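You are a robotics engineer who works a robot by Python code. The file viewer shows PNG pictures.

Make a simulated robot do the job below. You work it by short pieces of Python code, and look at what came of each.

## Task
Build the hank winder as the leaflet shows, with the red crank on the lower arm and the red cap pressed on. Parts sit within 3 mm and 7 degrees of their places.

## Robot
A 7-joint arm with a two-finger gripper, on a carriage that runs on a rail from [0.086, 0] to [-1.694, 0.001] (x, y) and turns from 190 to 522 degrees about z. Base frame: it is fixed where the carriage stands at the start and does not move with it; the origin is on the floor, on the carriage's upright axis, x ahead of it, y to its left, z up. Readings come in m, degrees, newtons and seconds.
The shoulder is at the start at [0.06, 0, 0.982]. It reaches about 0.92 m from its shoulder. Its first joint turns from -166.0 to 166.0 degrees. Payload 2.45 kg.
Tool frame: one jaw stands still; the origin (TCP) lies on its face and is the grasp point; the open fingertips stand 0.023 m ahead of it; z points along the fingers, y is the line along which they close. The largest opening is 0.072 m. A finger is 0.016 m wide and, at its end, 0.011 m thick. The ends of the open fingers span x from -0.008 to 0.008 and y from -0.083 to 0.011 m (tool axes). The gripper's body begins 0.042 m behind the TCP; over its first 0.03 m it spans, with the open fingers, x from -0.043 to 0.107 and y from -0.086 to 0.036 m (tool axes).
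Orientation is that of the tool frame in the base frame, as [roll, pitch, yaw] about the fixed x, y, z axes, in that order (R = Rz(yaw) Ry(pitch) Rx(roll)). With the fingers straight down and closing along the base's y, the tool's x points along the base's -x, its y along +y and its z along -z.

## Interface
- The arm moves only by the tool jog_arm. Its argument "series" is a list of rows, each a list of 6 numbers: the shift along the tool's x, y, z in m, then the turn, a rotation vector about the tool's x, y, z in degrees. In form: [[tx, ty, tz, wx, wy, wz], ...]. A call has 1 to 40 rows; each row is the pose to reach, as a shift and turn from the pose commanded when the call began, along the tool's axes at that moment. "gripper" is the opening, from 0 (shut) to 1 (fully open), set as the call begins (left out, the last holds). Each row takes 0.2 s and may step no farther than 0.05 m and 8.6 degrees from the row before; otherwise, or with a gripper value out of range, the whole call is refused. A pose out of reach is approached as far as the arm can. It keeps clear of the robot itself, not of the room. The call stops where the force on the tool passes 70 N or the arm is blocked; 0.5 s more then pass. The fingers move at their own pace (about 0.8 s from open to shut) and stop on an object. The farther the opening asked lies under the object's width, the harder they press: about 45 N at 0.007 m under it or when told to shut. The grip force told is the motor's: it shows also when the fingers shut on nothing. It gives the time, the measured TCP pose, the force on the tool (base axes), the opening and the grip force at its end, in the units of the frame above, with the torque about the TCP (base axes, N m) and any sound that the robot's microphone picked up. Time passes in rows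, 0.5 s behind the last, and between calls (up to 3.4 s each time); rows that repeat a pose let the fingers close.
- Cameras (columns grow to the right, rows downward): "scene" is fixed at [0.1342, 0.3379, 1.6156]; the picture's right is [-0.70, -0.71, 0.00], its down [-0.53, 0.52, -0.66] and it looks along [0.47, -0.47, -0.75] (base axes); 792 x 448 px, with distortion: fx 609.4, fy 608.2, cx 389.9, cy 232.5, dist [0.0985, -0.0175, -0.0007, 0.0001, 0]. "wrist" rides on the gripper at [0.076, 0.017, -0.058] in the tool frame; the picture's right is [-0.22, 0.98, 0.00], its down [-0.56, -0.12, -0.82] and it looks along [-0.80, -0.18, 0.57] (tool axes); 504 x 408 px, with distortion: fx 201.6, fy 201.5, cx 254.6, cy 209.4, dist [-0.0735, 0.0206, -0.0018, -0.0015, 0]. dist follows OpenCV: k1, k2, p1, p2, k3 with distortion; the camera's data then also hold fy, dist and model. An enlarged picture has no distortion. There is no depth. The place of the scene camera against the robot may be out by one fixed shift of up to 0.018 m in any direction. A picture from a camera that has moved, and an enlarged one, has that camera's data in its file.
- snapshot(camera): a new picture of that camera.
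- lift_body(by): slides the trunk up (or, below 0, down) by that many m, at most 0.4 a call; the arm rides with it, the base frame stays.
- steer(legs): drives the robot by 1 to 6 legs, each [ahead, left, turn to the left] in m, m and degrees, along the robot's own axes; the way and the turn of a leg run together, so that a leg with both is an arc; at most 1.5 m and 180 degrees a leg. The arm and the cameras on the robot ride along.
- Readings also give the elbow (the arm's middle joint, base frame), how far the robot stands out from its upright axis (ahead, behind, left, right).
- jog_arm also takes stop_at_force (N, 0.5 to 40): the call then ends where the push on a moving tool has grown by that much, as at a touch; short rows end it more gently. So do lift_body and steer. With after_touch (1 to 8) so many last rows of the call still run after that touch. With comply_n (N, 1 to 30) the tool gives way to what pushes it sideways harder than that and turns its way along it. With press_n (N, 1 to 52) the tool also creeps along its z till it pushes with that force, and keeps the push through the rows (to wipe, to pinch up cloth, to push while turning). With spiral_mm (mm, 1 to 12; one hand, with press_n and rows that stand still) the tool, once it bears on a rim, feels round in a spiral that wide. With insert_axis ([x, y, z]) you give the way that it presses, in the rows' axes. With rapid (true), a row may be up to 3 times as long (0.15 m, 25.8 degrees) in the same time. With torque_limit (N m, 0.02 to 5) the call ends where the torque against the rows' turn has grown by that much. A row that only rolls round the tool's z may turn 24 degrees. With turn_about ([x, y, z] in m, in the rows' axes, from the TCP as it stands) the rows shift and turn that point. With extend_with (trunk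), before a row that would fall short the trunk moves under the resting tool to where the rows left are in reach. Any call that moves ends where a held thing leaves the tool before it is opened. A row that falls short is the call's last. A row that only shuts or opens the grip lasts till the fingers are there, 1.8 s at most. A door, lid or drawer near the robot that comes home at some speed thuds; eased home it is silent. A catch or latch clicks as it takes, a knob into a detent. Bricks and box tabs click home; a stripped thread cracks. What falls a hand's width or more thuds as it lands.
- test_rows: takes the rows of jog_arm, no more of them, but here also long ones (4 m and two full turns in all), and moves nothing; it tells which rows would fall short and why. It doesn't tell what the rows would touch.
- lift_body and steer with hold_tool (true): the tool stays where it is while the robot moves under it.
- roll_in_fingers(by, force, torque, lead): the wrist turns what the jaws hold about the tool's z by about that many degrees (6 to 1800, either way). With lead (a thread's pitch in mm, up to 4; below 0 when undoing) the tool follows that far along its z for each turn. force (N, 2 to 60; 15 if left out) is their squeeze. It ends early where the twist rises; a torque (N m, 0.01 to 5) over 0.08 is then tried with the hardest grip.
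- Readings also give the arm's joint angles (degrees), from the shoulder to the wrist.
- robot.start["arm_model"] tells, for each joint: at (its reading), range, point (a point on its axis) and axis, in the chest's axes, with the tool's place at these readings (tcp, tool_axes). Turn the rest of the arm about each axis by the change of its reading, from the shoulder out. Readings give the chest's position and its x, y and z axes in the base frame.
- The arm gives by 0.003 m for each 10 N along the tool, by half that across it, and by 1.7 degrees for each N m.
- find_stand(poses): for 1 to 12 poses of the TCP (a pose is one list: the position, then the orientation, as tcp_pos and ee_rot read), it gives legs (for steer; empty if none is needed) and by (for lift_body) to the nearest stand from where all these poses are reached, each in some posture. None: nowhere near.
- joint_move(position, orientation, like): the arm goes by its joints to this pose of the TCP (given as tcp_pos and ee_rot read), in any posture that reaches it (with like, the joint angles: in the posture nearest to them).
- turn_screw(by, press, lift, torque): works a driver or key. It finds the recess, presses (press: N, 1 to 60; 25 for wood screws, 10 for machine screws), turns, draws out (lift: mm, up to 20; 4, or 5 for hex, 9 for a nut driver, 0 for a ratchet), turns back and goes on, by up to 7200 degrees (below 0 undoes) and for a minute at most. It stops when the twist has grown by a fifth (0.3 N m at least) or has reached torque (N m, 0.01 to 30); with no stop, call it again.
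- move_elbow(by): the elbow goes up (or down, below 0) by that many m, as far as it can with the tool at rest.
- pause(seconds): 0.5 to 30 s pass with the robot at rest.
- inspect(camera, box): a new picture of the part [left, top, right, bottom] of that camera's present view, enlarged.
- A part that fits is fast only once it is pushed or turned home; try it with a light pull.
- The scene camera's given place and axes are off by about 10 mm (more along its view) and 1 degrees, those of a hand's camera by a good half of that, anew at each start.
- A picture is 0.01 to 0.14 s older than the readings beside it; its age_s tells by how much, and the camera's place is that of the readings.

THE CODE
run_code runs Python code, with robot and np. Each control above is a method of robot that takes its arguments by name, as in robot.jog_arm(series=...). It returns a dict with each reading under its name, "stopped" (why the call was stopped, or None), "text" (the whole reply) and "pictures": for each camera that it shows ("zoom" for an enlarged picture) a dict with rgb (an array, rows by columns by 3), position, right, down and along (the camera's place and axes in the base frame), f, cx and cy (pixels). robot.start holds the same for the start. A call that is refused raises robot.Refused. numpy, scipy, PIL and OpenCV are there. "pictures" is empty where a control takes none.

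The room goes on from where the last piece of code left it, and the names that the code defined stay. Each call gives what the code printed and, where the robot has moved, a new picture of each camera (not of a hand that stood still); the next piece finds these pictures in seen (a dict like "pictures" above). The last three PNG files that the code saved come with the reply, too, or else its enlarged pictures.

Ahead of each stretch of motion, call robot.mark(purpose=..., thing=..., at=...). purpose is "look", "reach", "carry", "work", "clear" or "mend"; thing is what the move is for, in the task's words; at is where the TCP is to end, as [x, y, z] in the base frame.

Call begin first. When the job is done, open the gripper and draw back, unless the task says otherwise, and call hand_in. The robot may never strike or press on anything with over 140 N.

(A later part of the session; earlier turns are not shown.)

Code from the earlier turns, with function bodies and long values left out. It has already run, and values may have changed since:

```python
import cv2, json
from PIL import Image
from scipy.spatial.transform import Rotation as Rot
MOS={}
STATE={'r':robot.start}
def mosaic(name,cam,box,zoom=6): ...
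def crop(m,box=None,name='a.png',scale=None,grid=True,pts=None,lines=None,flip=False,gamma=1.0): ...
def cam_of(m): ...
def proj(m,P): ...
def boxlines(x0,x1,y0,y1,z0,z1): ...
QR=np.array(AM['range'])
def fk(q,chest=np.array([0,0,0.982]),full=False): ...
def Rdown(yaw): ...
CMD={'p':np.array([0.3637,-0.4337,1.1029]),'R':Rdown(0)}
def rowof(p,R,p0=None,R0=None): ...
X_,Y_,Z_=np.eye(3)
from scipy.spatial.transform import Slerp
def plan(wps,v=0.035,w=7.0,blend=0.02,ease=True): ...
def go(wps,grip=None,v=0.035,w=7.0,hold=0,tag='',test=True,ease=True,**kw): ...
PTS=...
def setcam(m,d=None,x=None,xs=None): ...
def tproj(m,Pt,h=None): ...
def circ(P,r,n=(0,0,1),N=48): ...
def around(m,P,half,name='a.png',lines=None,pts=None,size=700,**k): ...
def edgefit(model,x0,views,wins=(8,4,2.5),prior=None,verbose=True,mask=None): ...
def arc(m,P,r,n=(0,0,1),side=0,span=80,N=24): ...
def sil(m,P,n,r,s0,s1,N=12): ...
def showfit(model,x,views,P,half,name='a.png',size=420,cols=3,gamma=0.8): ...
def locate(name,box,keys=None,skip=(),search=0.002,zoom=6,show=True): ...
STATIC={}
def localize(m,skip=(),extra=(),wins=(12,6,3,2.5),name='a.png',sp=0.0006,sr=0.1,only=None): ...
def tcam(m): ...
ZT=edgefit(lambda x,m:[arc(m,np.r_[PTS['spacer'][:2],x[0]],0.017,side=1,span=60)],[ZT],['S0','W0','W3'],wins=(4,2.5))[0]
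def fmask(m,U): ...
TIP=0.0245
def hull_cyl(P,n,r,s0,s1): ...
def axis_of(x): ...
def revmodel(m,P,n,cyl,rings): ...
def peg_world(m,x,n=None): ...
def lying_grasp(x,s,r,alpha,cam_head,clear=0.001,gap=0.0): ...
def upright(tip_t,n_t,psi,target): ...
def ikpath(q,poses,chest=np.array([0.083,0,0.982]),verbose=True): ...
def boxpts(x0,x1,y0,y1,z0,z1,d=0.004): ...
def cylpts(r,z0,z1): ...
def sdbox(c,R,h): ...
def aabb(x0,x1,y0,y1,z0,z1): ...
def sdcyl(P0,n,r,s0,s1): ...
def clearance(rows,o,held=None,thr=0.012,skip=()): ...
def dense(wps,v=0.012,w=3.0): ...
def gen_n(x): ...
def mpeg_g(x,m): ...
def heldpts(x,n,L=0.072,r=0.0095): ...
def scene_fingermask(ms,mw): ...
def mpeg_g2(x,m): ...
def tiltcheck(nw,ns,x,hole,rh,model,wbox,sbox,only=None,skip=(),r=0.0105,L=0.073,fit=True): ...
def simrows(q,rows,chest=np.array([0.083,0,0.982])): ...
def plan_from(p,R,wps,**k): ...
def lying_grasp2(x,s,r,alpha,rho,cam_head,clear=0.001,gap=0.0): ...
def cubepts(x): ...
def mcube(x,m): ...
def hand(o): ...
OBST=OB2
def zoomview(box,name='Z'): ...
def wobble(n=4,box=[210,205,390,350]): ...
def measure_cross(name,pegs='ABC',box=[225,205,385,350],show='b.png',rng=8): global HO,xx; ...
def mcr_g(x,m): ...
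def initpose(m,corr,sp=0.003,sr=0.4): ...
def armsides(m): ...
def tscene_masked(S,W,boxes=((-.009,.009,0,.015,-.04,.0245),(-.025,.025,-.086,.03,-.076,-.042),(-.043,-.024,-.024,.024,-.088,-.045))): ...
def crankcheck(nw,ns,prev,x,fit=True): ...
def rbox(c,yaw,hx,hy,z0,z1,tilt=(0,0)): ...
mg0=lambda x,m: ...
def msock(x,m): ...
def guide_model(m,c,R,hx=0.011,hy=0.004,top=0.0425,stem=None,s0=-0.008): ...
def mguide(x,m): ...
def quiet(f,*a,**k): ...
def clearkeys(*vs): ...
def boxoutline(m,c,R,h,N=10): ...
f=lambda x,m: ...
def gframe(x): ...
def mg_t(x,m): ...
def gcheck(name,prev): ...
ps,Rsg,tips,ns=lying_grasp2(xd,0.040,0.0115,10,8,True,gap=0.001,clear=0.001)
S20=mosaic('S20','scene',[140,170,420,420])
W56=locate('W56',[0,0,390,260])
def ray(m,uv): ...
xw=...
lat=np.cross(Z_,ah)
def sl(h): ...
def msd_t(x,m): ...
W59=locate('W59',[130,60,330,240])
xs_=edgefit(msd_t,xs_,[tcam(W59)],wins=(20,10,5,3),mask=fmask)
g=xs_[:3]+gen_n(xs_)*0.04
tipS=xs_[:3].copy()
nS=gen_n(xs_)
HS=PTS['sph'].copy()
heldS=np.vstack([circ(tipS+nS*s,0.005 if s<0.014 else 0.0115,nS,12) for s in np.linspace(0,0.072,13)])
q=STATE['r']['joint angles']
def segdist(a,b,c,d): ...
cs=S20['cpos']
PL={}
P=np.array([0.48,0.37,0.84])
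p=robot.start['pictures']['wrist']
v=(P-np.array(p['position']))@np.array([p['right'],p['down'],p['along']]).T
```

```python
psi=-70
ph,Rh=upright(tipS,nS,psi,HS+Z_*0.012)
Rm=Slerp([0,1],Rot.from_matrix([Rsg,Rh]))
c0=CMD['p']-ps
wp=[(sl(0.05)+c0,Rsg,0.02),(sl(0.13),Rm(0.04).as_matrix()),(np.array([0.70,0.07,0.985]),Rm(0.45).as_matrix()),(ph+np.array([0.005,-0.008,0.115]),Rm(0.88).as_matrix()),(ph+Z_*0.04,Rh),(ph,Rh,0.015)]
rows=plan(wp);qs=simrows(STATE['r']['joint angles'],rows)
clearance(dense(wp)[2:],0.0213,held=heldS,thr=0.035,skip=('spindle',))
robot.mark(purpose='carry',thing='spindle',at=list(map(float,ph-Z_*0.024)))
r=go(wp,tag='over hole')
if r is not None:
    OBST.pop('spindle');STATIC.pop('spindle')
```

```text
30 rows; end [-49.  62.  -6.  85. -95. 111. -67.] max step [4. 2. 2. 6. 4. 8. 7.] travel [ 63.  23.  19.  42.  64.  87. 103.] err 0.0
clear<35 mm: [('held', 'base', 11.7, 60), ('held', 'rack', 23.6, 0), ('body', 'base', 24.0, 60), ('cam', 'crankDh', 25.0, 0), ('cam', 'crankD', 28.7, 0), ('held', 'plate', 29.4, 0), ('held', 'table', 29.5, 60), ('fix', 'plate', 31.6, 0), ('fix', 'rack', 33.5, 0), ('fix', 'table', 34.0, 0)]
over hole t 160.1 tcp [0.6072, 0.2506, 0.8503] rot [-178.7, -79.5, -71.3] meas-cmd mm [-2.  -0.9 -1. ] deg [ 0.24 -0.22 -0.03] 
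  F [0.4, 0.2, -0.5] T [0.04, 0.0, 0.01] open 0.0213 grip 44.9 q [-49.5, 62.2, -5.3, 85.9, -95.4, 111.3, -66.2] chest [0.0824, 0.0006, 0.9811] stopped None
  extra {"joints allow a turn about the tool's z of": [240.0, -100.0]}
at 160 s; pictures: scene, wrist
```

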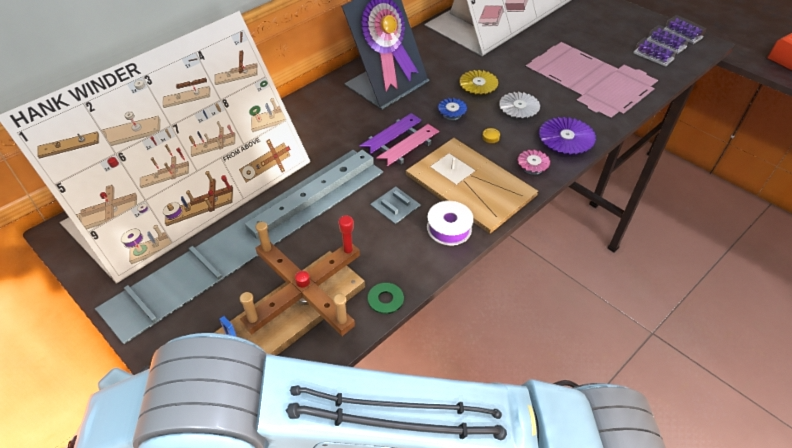

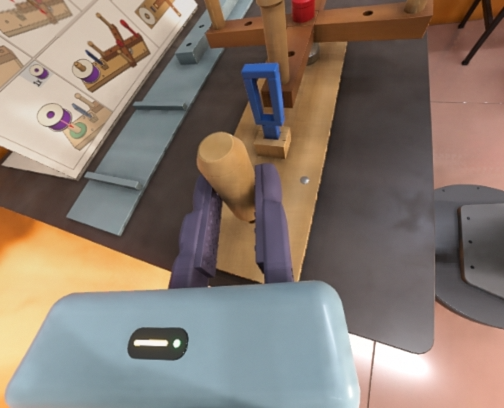

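```python
S21=mosaic('S21','scene',[390,170,520,260]);setcam(S21)
W60=locate('W60',[120,20,450,300])
xs_=edgefit(msd_t,xs_,[tcam(W60)],wins=(8,4,3),mask=fmask)
def sphull(x): return hull_cyl(x[:3],gen_n(x),0.0125,0.0,0.073)
localize(W60,extra=[sphull(xs_)],only=['base','screwC','screwD','socket','sph'],wins=(24,12,6,3),sp=0.002,sr=0.2,name='a.png')
tip,n=peg_world(W60,xs_,gen_n(xs_));print('tip - hole',(tip-HS)*1e3,'axis',n)
showfit(lambda x_,m:msd_t(x_,m)+[(circ(HS,0.00547)-W60['tp'])@W60['tR'],circ(x_[:3],0.005,gen_n(x_))],xs_,[tcam(W60)],xs_[:3]+gen_n(xs_)*0.012,0.03,size=800,name='b.png')
```

```text
S21 2 tiles (540, 797, 3)
W60 25 tiles (1805, 2122, 3)
x mm [ -39.6   -11.48   25.03 1395.39   -1.18] +- [0.41 0.24 0.23 8.18 4.29] [('W60', 24, 0.16)]
x mm [-0.02  0.45 -1.48 -1.87 -4.8   0.46] +- [0.15 0.14 0.32 3.13 2.59 0.51] [('W60', 122, 0.22)]
W60 tool [0.606  0.2507 0.8491] vis-cmd mm [-3.26 -0.8  -2.24] deg [ 0.06 -0.53 -0.03]
tip - hole [-2.9785 -0.6556  9.7217] axis [-0.0056 -0.0052  1.    ]
at 160 s; pictures: a.png, b.png
```

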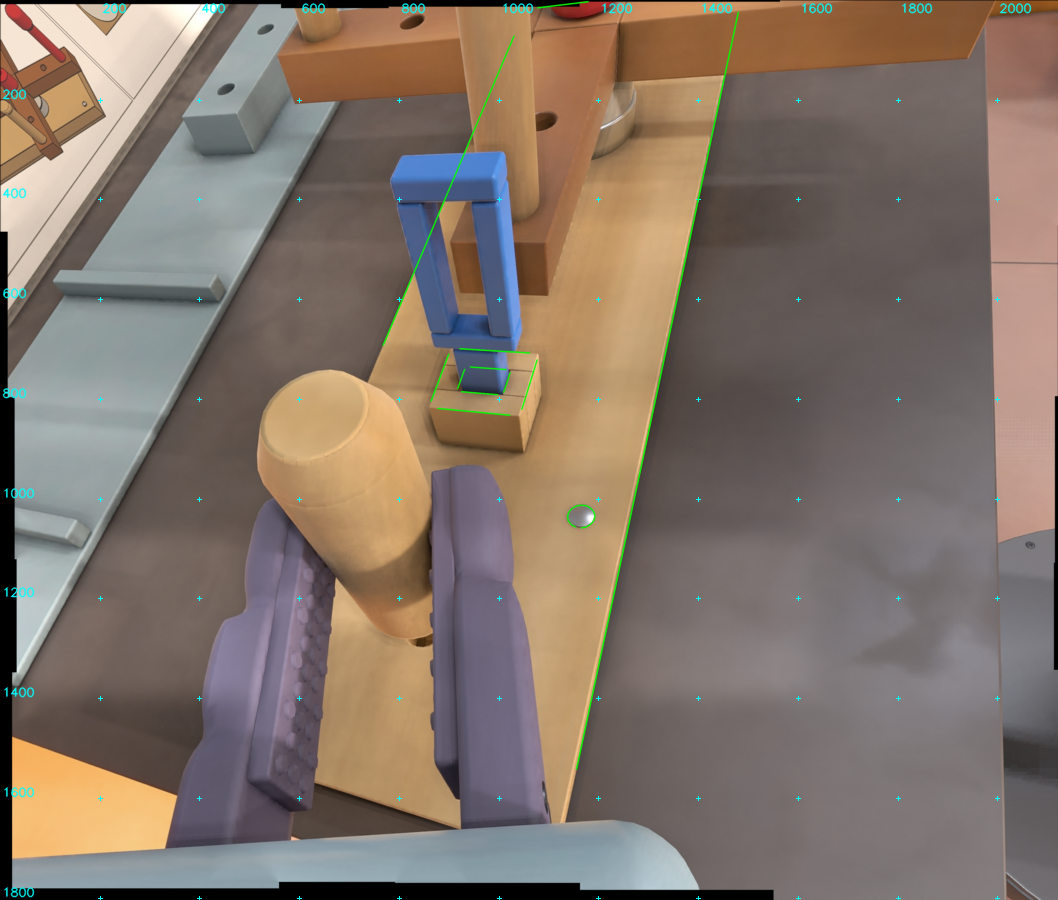

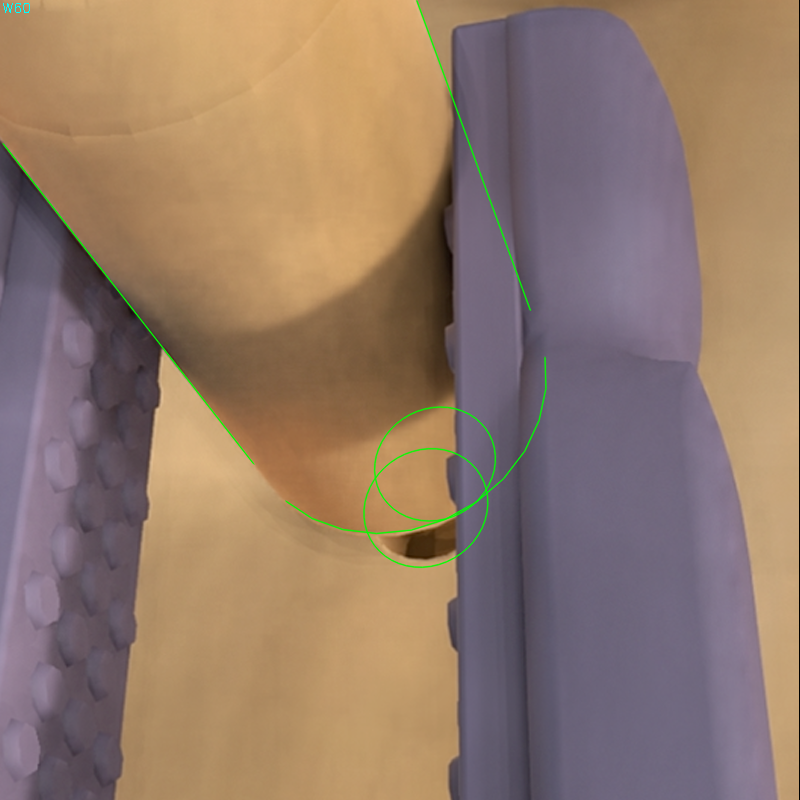

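```python
for k in ('base','sides','sph','edge'):
    print(k,[(np.round(l[0],4),np.round(l[-1],4),len(l)) for l in STATIC[k](W60)])
around(W60,HS,0.012,'a.png',size=700,gamma=0.8)
around(W56,HS,0.012,'b.png',size=500,gamma=0.8,lines=[circ(HS,0.00547)])
crop(W60,[400,700,1300,1750],'c.png',lines=[proj(W60,l) for l in STATIC['base'](W60)],gamma=0.8)
```

```text
base [(array([ 0.5865, -0.0559,  0.7962]), array([ 0.6654, -0.0559,  0.7962]), 8), (array([ 0.6708, -0.0356,  0.7962]), array([0.6708, 0.2634, 0.7962]), 36), (array([0.6654, 0.2838, 0.7962]), array([0.5865, 0.2838, 0.7962]), 8), (array([0.5811, 0.2634, 0.7962]), array([ 0.5811, -0.0356,  0.7962]), 36)]
sides [(array([0.6134, 0.0091, 0.8182]), array([ 0.6125, -0.07  ,  0.8181]), 14), (array([ 0.6125, -0.0754,  0.8191]), array([ 0.6125, -0.0755,  0.8332]), 6), (array([0.6139, 0.0599, 0.8182]), array([0.6147, 0.1391, 0.8183]), 14), (array([0.6148, 0.1445, 0.8192]), array([0.6148, 0.1445, 0.8333]), 6), (array([0.6522, 0.0465, 0.8181]), array([0.7314, 0.0439, 0.818 ]), 14), (array([0.7368, 0.0438, 0.8189]), array([0.7368, 0.0438, 0.833 ]), 6), (array([0.6014, 0.0482, 0.8182]), array([0.5223, 0.0508, 0.8184]), 14), (array([0.5169, 0.0509, 0.8194]), array([0.5169, 0.051 , 0.8334]), 6)]
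sph [(array([0.6221, 0.2426, 0.796 ]), array([0.6238, 0.2438, 0.796 ]), 16)]
edge [(array([ 0.4923, -0.364 ,  0.7786]), array([0.4912, 0.164 , 0.7786]), 60)]
at 160 s; pictures: a.png, b.png, c.png
```

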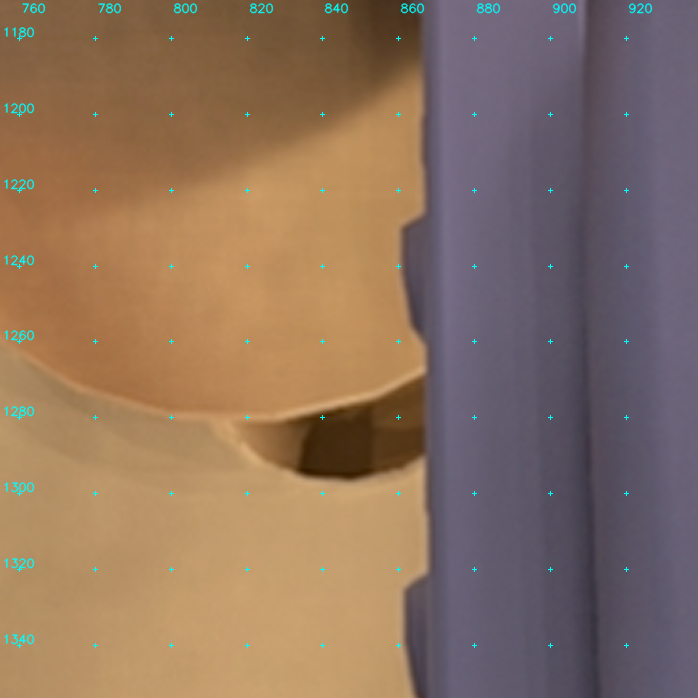

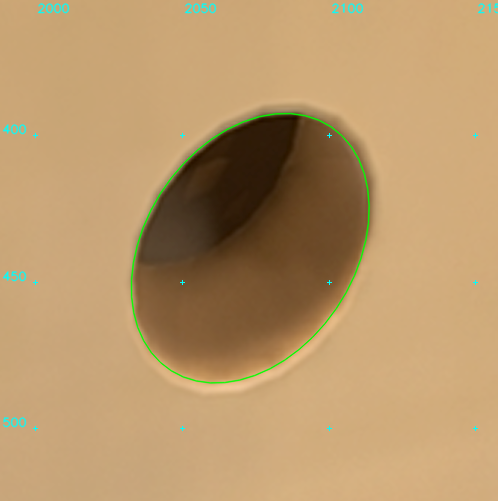

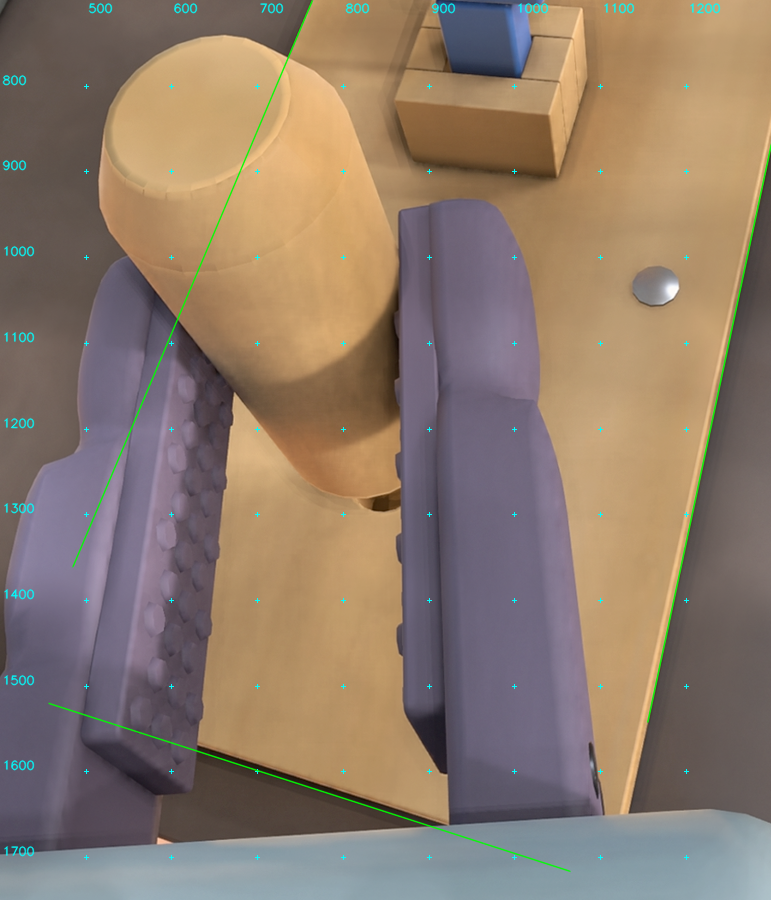

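```python
# refine spindle shape on the lying views
def msd2(x,m):
    P=x[:3];n=axis_of(x)
    return revmodel(m,P,n,[(0.018,0.060,x[5],14)],[(x[6],x[5],-1),(x[7],x[8],1)])+[arc(m,P+n*x[9],x[5],n,1,60,12)]
def msd_t2(x,m):
    P=x[:3];n=gen_n(x);c=cam_of(m)[0]
    S=sil(m,P,n,0.0115,0.018,0.061,24)
    return S+[arc(m,P+n*0.0143,0.0115,n,1,70,20),arc(m,P+n*0.072,0.0079,n,-1,70,16)]
def tightmask(m,extra=()):
    """only what really stands before the work: fixed finger and body"""
    H,W=m['rgb'].shape[:2];M=np.ones((H,W),np.uint8)
    for b in [(-.0085,.0085,-.0006,.017,-.04,.0245),(-.03,.028,-.09,.04,-.06,-.040)]+list(extra):
        P=np.vstack(boxlines(*b)) if len(b)==6 else b
        cv2.fillConvexPoly(M,cv2.convexHull(np.clip(tproj(m,P),-2e4,2e4).astype(np.int32)),0)
    return M
def spfit(W,x):
    T=tcam(W);T['M']=tightmask(W)
    return edgefit(msd_t2,x,[T],wins=(6,3,2.5),mask=fmask,prior=lambda x:np.r_[(x[1]+0.0115+x[4]*0.04)/0.0003,x[4]/0.004])
def loc2(W,x,wins=(14,8,4,3),sp=0.003,sr=0.4):
    o=W['opening'];n=gen_n(x)
    M=tightmask(W,[(-.0085,.0085,-o-.017,-o-.001,-.04,.0245),hull_cyl(x[:3],n,0.0117,0.0143,0.073)])
    cand=[np.linspace([0.6654,0.2838,0.7962],[0.5865,0.2838,0.7962],40),circ(HS,0.00547,Z_,90),np.linspace([0.5811,0.275,0.7962],[0.5811,0.06,0.7962],40),np.linspace([0.6708,0.26,0.7962],[0.6708,0.14,0.7962],24)]+STATIC['screwC'](W)+STATIC['screwD'](W)+[l for l in STATIC['socket'](W) if l[:,1].mean()>0.168 and (abs(l[:,0].mean()-0.626)>0.007 or l[:,1].mean()>0.177)]
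    gh=cv2.convexHull(proj(W,np.vstack(boxlines(0.613,0.639,0.163,0.176,0.815,0.870))).astype(np.int32));cv2.fillConvexPoly(M,gh,0)
    M=cv2.erode(M,np.ones((7,7),np.uint8));H,Wd=M.shape;Ls=[]
    for l in cand:
        U=proj(W,l);ok=(U[:,0]>5)&(U[:,1]>5)&(U[:,0]<Wd-6)&(U[:,1]<H-6);ok[ok]&=M[U[ok,1].astype(int),U[ok,0].astype(int)]>0
        idx=np.where(ok)[0]
        for run in np.split(idx,np.where(np.diff(idx)>1)[0]+1):
            if len(run)>=3: Ls.append(l[run])
    def model(d,mm): setcam(mm,d);return Ls
    W['d']=edgefit(model,W.get('d',np.zeros(6)),[W],wins=wins,prior=lambda d:np.r_[d[:3]/sp,d[3:]/np.radians(sr)]);setcam(W)
    tip,nw=peg_world(W,x,n);print('vis-cmd',np.round((W['tp']-CMD['p'])*1e3,2),'tip - hole',(tip-HS)*1e3,'axis',nw)
    crop(W,[400,600,1400,1750],'a.png',lines=[proj(W,l) for l in Ls]+[proj(tcam(W),l) for l in msd_t2(x,tcam(W))],gamma=0.8)
    return tip,nw
xs_=spfit(W60,xs_)
tip,nw=loc2(W60,xs_)
around(W60,HS,0.014,'b.png',size=600,gamma=0.8,lines=[circ(HS,0.00547),circ(tip,0.005)])
```

```text
x mm [ -39.55  -11.48   25.04 1394.15   -0.95] +- [0.16 0.16 0.16 3.68 2.73] [('W60', 56, 0.18)]
x mm [-0.29  1.57 -0.68 -5.16 -8.94  0.42] +- [0.27 0.33 0.53 7.39 5.05 0.63] [('W60', 94, 0.3)]
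vis-cmd [-3.52  0.32 -1.44] tip - hole [-3.0587  0.3014 10.6854] axis [-0.0103 -0.0008  0.9999]
at 160 s; pictures: a.png, b.png
```

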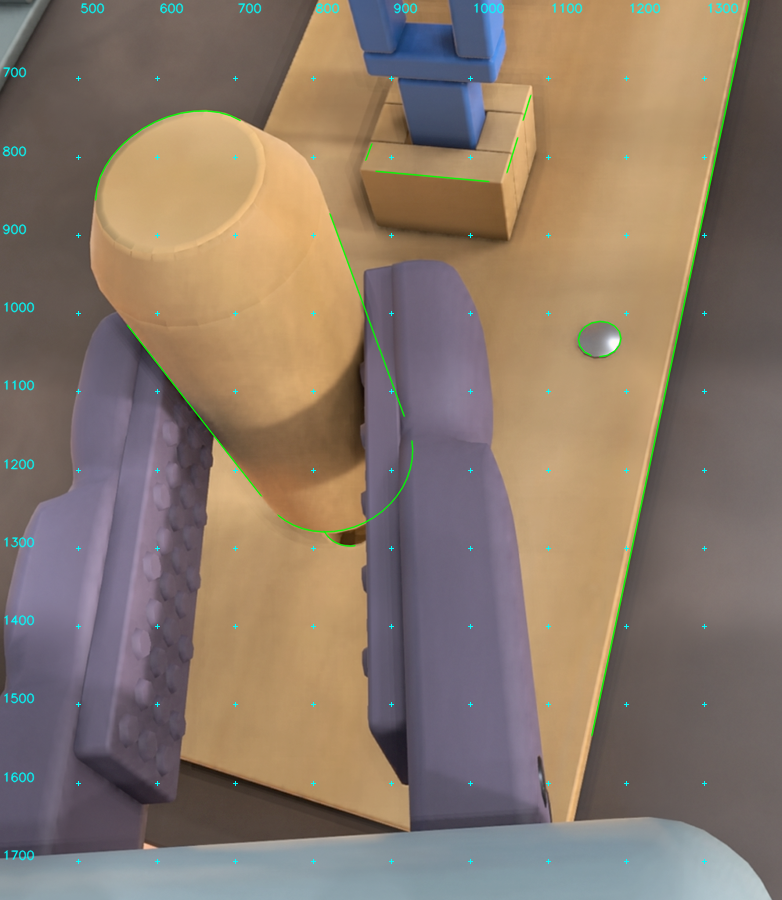

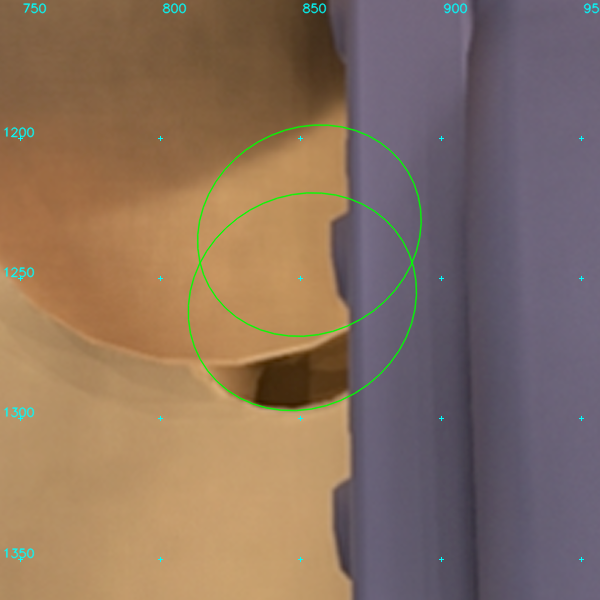

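```python
def tightmask(m,extra=()):
    H,W=m['rgb'].shape[:2];M=np.ones((H,W),np.uint8)
    for b in [(-.0085,.0085,-.0006,.017,-.04,.0245)]+list(extra):
        P=np.vstack(boxlines(*b)) if len(b)==6 else b
        cv2.fillConvexPoly(M,cv2.convexHull(np.clip(tproj(m,P),-2e4,2e4).astype(np.int32)),0)
    v=int(m['cy']+(1655-W60['cy'])*m['f']/W60['f']);M[max(v,0):]=0
    return M
tip,nw=loc2(W60,xs_)
```

```text
x mm [ -0.33   1.65  -1.11  -9.15 -10.1    0.24] +- [0.26 0.32 0.36 6.22 4.91 0.58] [('W60', 106, 0.24)]
vis-cmd [-3.56  0.4  -1.87] tip - hole [-3.0493  0.2032 10.3283] axis [-0.0115  0.0032  0.9999]
at 160 s; pictures: a.png
```

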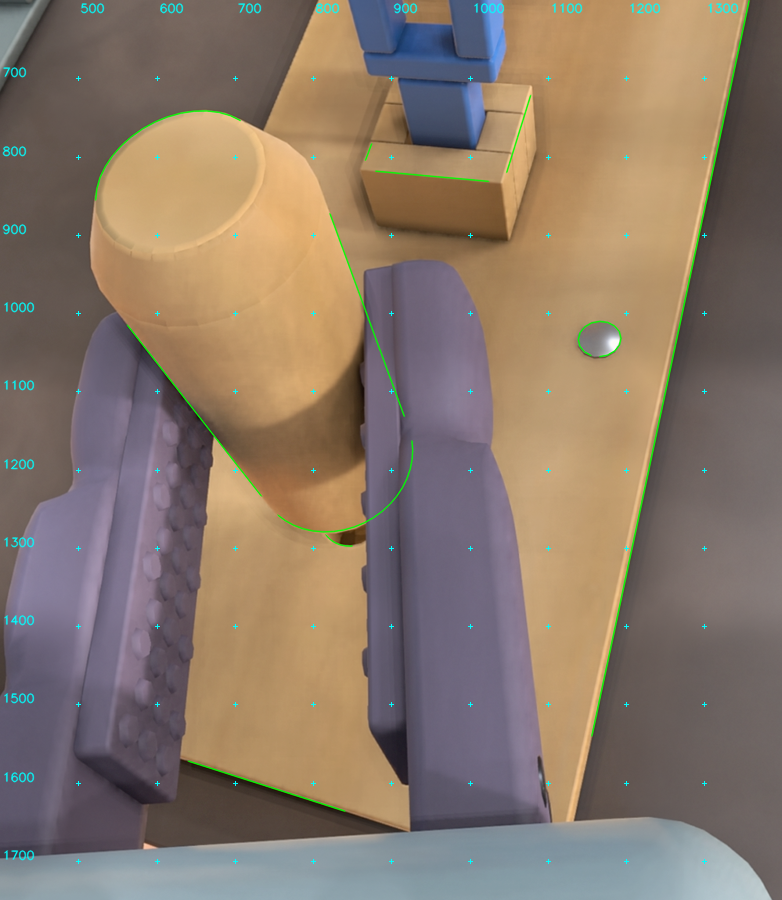

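```python
r=go([(CMD['p']+np.array([0.0024,-0.0001,-0.0085]),Rh,0.005)],stop_at_force=4,tag='near hole')
W61=locate('W61',[150,20,420,300]);W61['d']=W60['d'].copy()
xs_=spfit(W61,xs_);tip,nw=loc2(W61,xs_)
crop(W61,name='a.png',lines=[proj(W61,l) for l in [circ(HS,0.00547),circ(tip,0.005)]+STATIC['base'](W61)+STATIC['screwC'](W61)+STATIC['socket'](W61)],gamma=0.8)
around(W61,HS,0.014,'b.png',size=600,gamma=0.8,lines=[circ(HS,0.00547),circ(tip,0.005)])
```

```text
near hole t 161.3 tcp [0.6108, 0.2503, 0.8433] rot [-178.7, -79.4, -71.3] meas-cmd mm [-0.8 -1.1  0.5] deg [ 0.34 -0.19 -0.03] 
  F [-0.2, -0.5, -1.3] T [0.02, -0.04, 0.0] open 0.0213 grip 44.6 q [-49.1, 63.3, -5.4, 84.8, -95.4, 111.0, -66.2] chest [0.0824, 0.0007, 0.9811] stopped None
  extra {"joints allow a turn about the tool's z of": [240.0, -100.0]}
W61 20 tiles (1795, 1743, 3)
x mm [ -39.69  -11.39   24.78 1399.62   -2.83] +- [0.16 0.14 0.12 3.32 2.45] [('W61', 56, 0.24)]
x mm [-0.32  0.73 -0.04  1.91 -6.52 -0.49] +- [0.16 0.22 0.29 4.85 3.24 0.49] [('W61', 99, 0.23)]
vis-cmd [-1.59 -0.84  0.49] tip - hole [ 0.9918 -0.4095  3.9016] axis [-0.0046 -0.0129  0.9999]
at 161 s; pictures: scene, wrist, a.png, b.png
```

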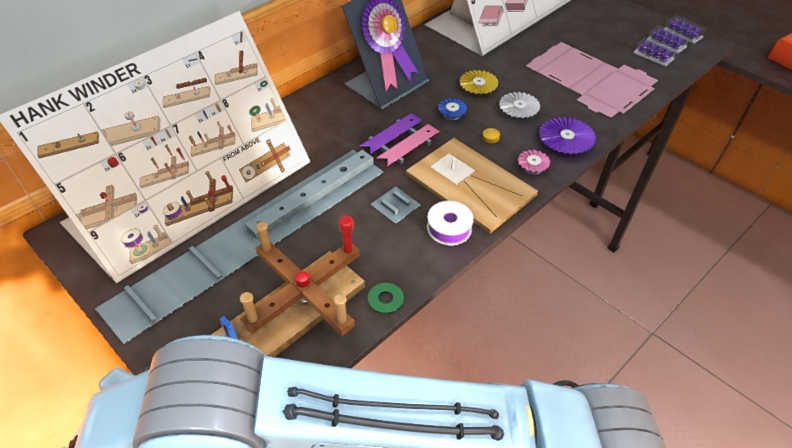

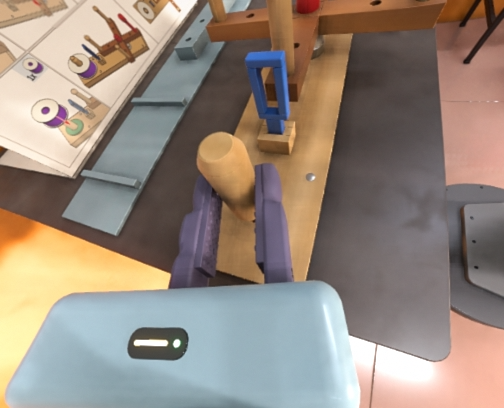

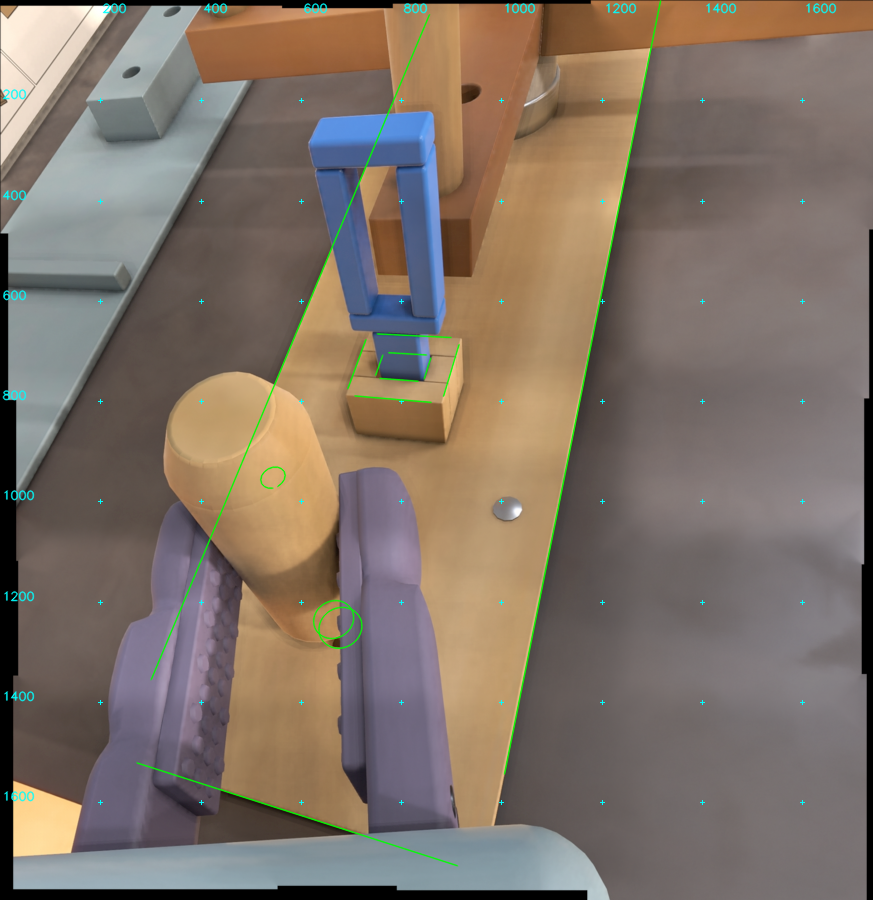

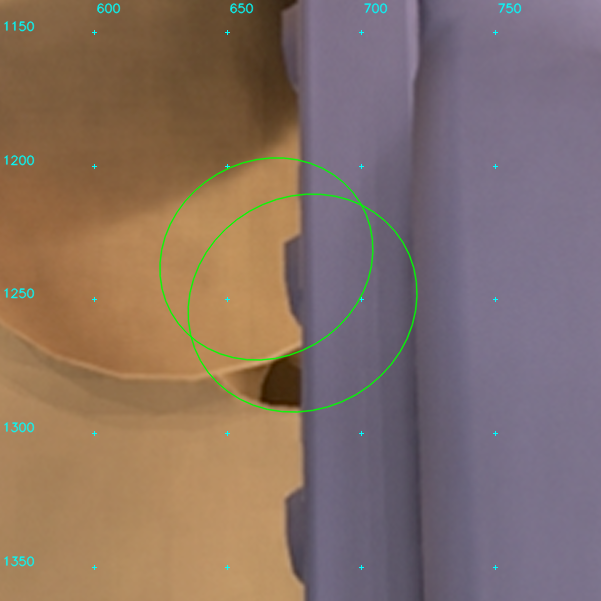

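```python
r=go([(CMD['p']+np.array([-0.0007,0.0002,-0.0026]),Rh,0.003)],stop_at_force=4,tag='near hole')
W62=locate('W62',[150,20,420,300]);W62['d']=(W60['d']+W61['d'])/2
xs_=spfit(W62,xs_);tip,nw=loc2(W62,xs_)
around(W62,HS,0.014,'b.png',size=600,gamma=0.8,lines=[circ(HS,0.00547),circ(tip,0.005)])
```

```text
near hole t 162.1 tcp [0.6095, 0.252, 0.84] rot [-178.8, -79.5, -71.1] meas-cmd mm [-1.4  0.4 -0.2] deg [ 0.24 -0.2   0.07] 
  F [-0.5, 0.2, -0.6] T [-0.01, -0.01, 0.01] open 0.0213 grip 44.6 q [-49.2, 63.7, -5.4, 84.6, -95.3, 111.0, -66.0] chest [0.0824, 0.0007, 0.9811] stopped None
  extra {"joints allow a turn about the tool's z of": [240.0, -100.0]}
W62 20 tiles (1795, 1743, 3)
x mm [ -39.69  -11.42   24.79 1399.47   -2.34] +- [0.16 0.14 0.12 3.28 2.41] [('W62', 56, 0.24)]
x mm [ 0.37 -0.11  0.34  5.09 -8.11 -1.49] +- [0.14 0.2  0.28 4.59 2.97 0.49] [('W62', 92, 0.17)]
vis-cmd [-1.65 -0.29 -0.21] tip - hole [0.3194 0.443  0.5832] axis [-0.0063 -0.0154  0.9999]
at 162 s; pictures: scene, wrist, a.png, b.png
```

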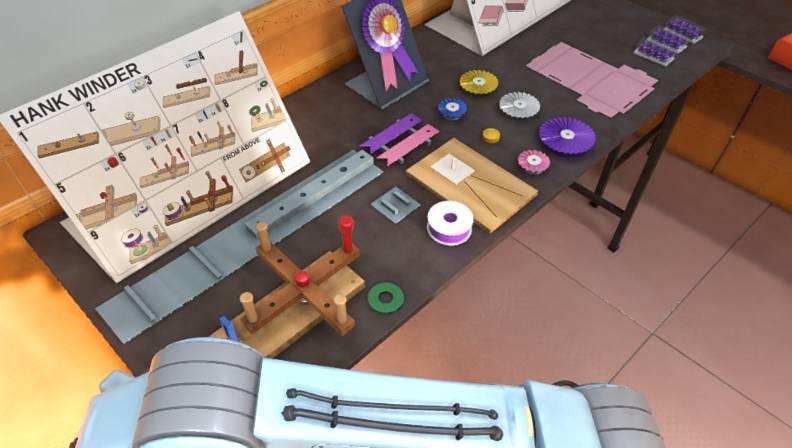

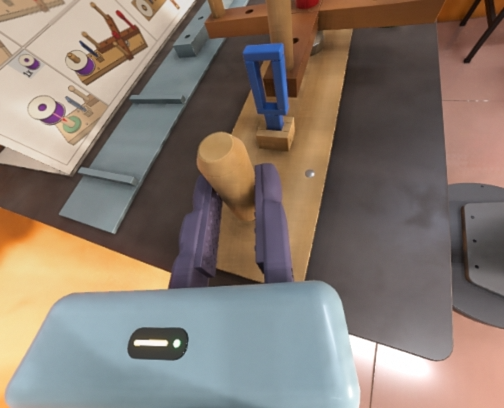

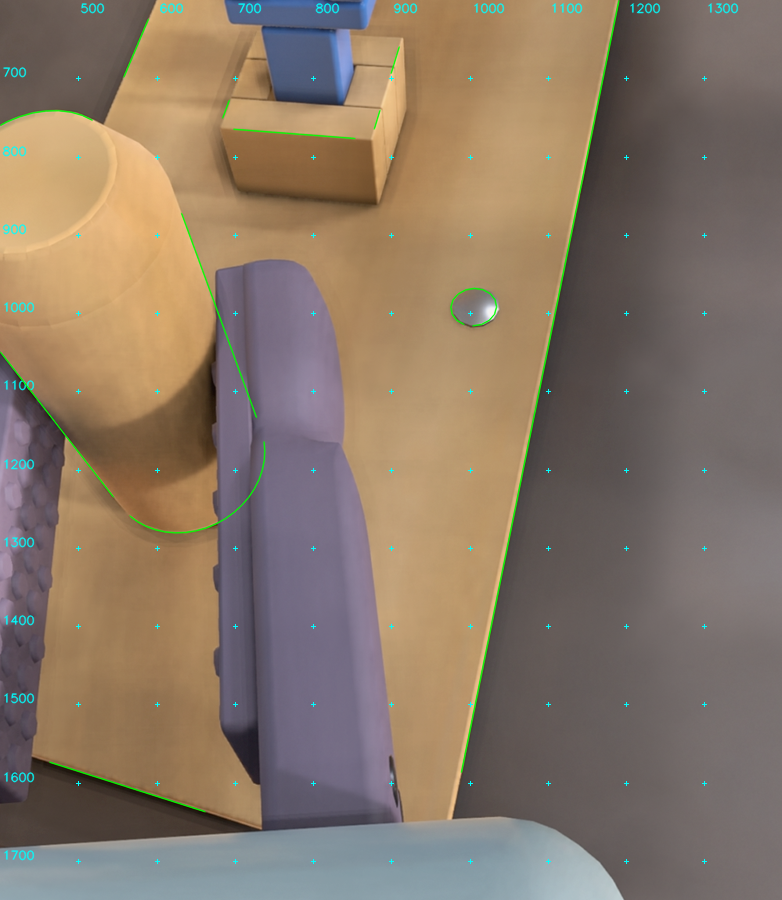

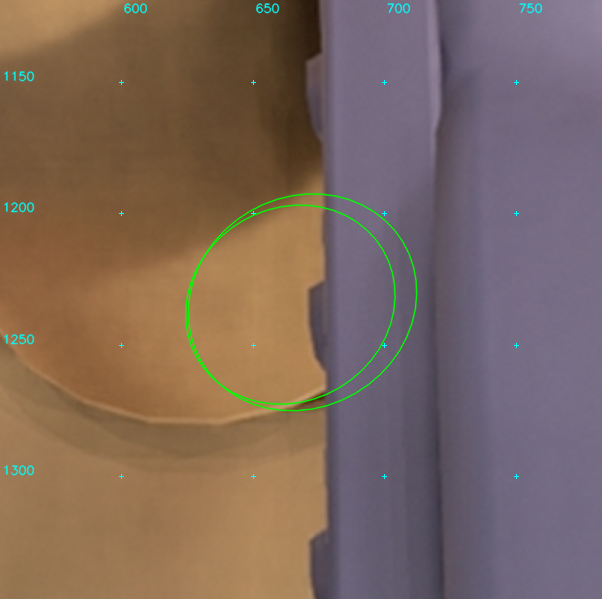

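```python
p0=CMD['p'].copy()
r=go([(p0+np.array([-0.0001,-0.0003,-0.0015]),Rh,0.0015),(p0+np.array([-0.0001,-0.0004,-0.0152]),Rh,0.004)],stop_at_force=4,tag='spindle in')
W63=locate('W63',[150,20,420,300]);W63['d']=W62['d'].copy()
xs_=spfit(W63,xs_);tip,nw=loc2(W63,xs_)
```

```text
STOP/TEXT: t: 163.4
tcp_pos: [0.6098, 0.2514, 0.838]
ee_rot: [-178.8, -79.5, -71.2]
force: [-0.5, -0.1, -0.5]
ft_torque: [0.01, -0.05, 0.02]
opening: 0.0213
grip_force: 44.9
joint angles: [-49.2, 63.8, -5.4, 84.6, -95.1, 110.8, -65.8]
elbow: [0.3976, 0.2877, 1.1249]
joints allow a turn about the tool's z of: [240.0, -100.0]
trunk travel left (down, up): [-0.465, 0.125]
robot x, y, heading: [0.0844, -0.0007, -0.0]
stands out: [0.588, 1.988, 0.484, 0.218]
chest position: [0.0824, 0.0007, 0.9811]
chest axes: [[1.0, 0.0, 0.0], [0.0, 1.0, 0.0], [0.0, 0.0, 1.0]]
stopped in row 4: the force on the tool changed by as much as was asked; the commanded pose now lies on the row's line, as far along as the tool got
spindle in t 163.4 tcp [0.6098, 0.2514, 0.838] rot [-178.8, -79.5, -71.2] meas-cmd mm [0. 0. 0.] deg [ 0.24 -0.2  -0.03] 
  F [-0.5, -0.1, -0.5] T [0.01, -0.05, 0.02] open 0.0213 grip 44.9 q [-49.2, 63.8, -5.4, 84.6, -95.1, 110.8, -65.8] chest [0.0824, 0.0007, 0.9811] stopped stopped in row 4: the force on the tool changed by as much as was asked; the commanded pose now lies on the row's line, as far along as the tool got
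  extra {"joints allow a turn about the tool's z of": [240.0, -100.0], 'stopped in row 4': "the force on the tool changed by as much as was asked; the commanded pose now lies on the row's line, as far along as the tool got"}
W63 20 tiles (1795, 1743, 3)
x mm [ -39.68  -11.41   24.79 1399.44   -2.48] +- [0.16 0.14 0.12 3.27 2.4 ] [('W63', 56, 0.21)]
x mm [ 1.03  0.45 -0.92  6.5  -8.38  0.44] +- [0.11 0.18 0.27 4.32 2.64 0.48] [('W63', 95, 0.19)]
vis-cmd [-0.41 -0.46  0.05] tip - hole [ 0.4117  0.1254 -1.383 ] axis [-0.0064 -0.0165  0.9998]
at 163 s; pictures: scene, wrist, a.png
```

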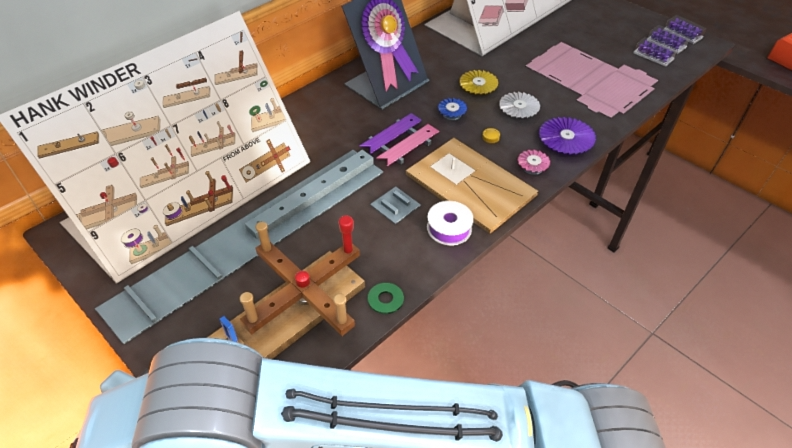

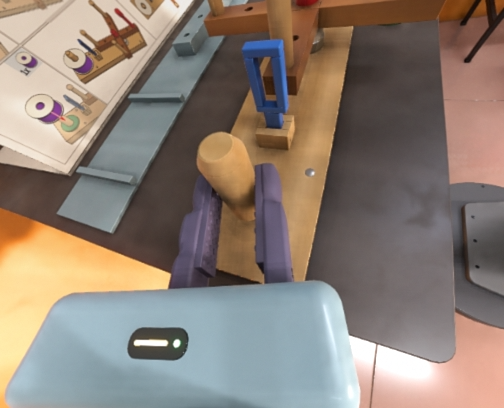

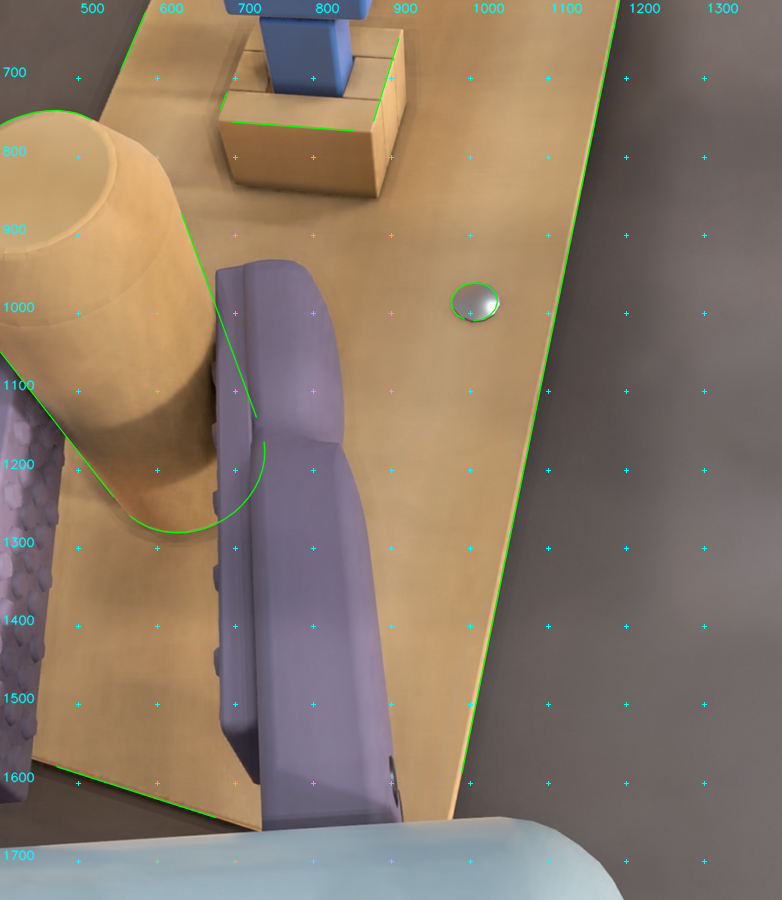

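```python
p0=CMD['p'].copy()
r=go([(p0+np.array([-0.0004,-0.0001,-0.0006]),Rh,0.001),(p0+np.array([-0.0005,-0.0002,-0.0132]),Rh,0.004)],stop_at_force=6,tag='spindle in')
W64=locate('W64',[150,20,420,300]);W64['d']=W63['d'].copy()
xs_=spfit(W64,xs_);tip,nw=loc2(W64,xs_)
```

```text
spindle in t 165.0 tcp [0.61, 0.2517, 0.8258] rot [179.6, -79.8, -69.7] meas-cmd mm [0.7 0.5 1. ] deg [-0.14 -0.03 -0.1 ] 
  F [0.4, 0.5, 0.2] T [0.0, -0.06, 0.01] open 0.0213 grip 44.9 q [-49.3, 65.4, -5.4, 83.9, -95.0, 110.6, -65.2] chest [0.0824, 0.0007, 0.9811] stopped None
  extra {"joints allow a turn about the tool's z of": [240.0, -100.0]}
W64 20 tiles (1795, 1743, 3)
x mm [ -39.66  -11.44   24.84 1398.34   -1.87] +- [0.16 0.13 0.13 3.36 2.37] [('W64', 54, 0.19)]
x mm [ 0.15  0.11  0.11  5.31 -8.33  0.88] +- [0.07 0.11 0.26 4.06 2.26 0.45] [('W64', 96, 0.18)]
vis-cmd [-0.34 -0.11  1.03] tip - hole [ -0.1085  -0.0695 -13.5575] axis [-0.0039 -0.0085  1.    ]
at 165 s; pictures: scene, wrist, a.png
```

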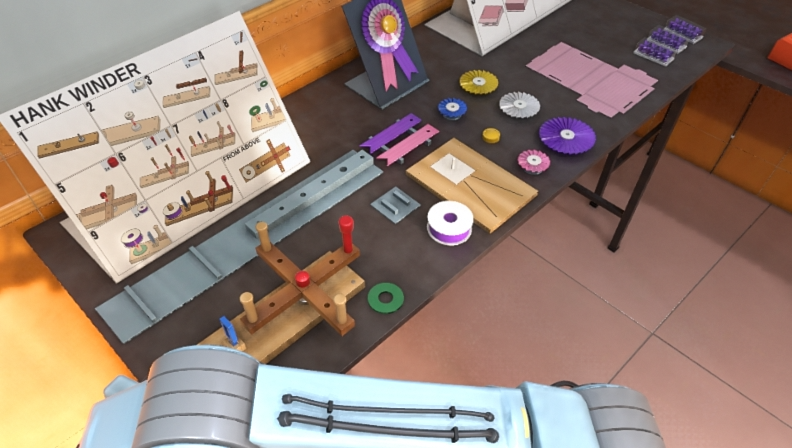

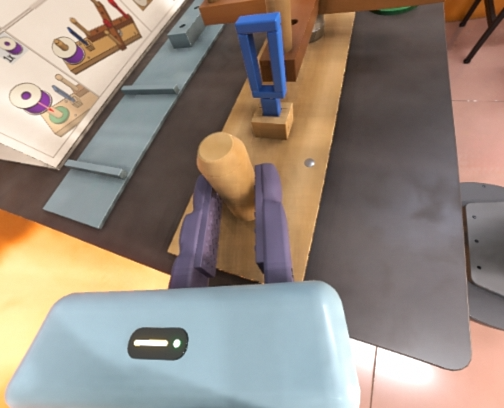

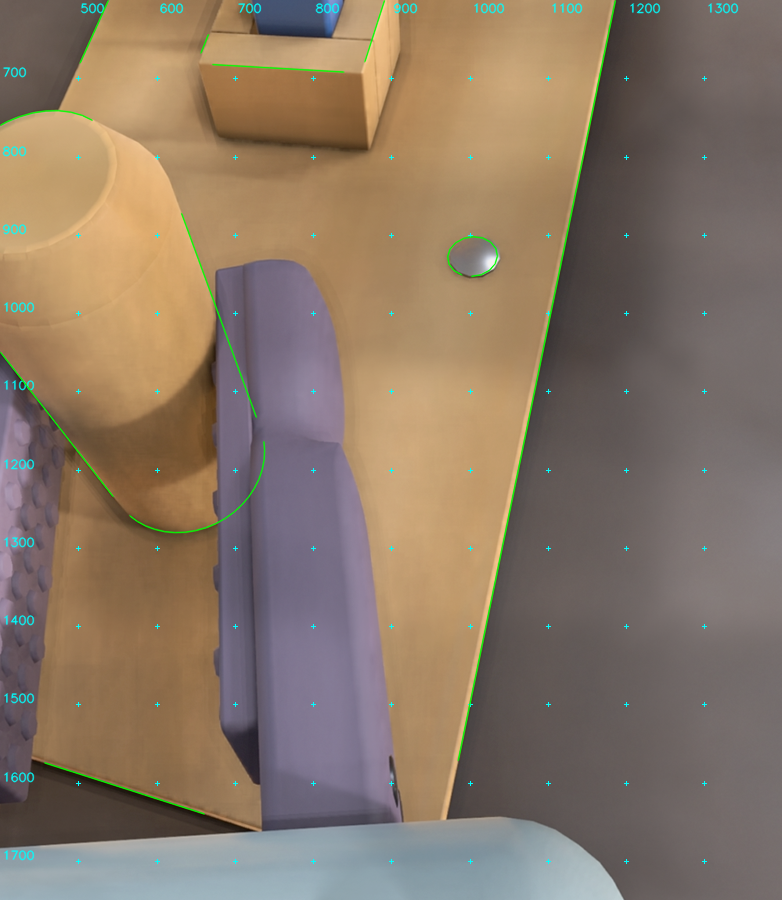

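```python
OBST['spindleS']=sdcyl(HS,Z_,0.0115,0,0.058)
WC=np.r_[xw[:2],ZT]
pw=WC+np.array([0,0.030+0.004,TIP+0.0006])
yh=Rh[:,1];zh=np.r_[Rh[:2,2],0];zh/=np.linalg.norm(zh)
p0=CMD['p'].copy();Rw=Rdown(0)
Rm=Slerp([0,1],Rot.from_matrix([Rh,Rw]))
pre=[(p0,Rh),(p0+yh*0.002,Rh),(p0+yh*0.005,Rh)]
pA=pre[-1][0]
wp=[(pA+yh*0.002-zh*0.015+Z_*0.035,Rh,0.02),(pA+yh*0.01-zh*0.012+Z_*0.10,Rm(0.1).as_matrix()),(np.array([0.56,0.11,0.975]),Rm(0.6).as_matrix()),(pw+np.array([0,0.0,0.145]),Rw),(pw+Z_*0.035,Rw,0.025)]
rowsW=pre+plan_from(pA,Rh,wp)
qs=simrows(STATE['r']['joint angles'],rowsW)
D=plan_from(pA,Rh,[a[:2] for a in wp]+[(pw,Rw)],v=0.008,w=3,ease=False)
clearance(D,0.072,thr=0.03);clearance(D[10:],0.072,thr=0.03);print(len(D))
print(robot.test_rows(series=[rowof(*a) for a in rowsW])['text'])
crop(S21,name='a.png')
```

```text
30 rows; end [  6.  31.   2. 127. -10.  25.  -7.] max step [5. 4. 2. 3. 6. 6. 5.] travel [62. 60. 15. 44. 85. 99. 72.] err 0.0
clear<30 mm: [('fix', 'table', 0.6, 70), ('mov', 'table', 0.6, 70), ('fix', 'spindleS', 5.5, 0), ('body', 'base', 14.7, 0), ('body', 'table', 19.3, 0), ('wrist', 'pegC', 20.6, 69), ('fix', 'base', 23.5, 0), ('mov', 'base', 24.6, 0), ('body', 'up', 26.8, 70), ('body', 'pegC', 27.9, 65), ('wrist', 'crankDh', 29.0, 70)]
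clear<30 mm: [('fix', 'table', 0.6, 60), ('mov', 'table', 0.6, 60), ('wrist', 'pegC', 20.6, 59), ('body', 'up', 26.8, 60), ('body', 'pegC', 27.9, 55), ('wrist', 'crankDh', 29.0, 60)]
71
every row is in reach
at 165 s; pictures: scene, wrist, a.png
```

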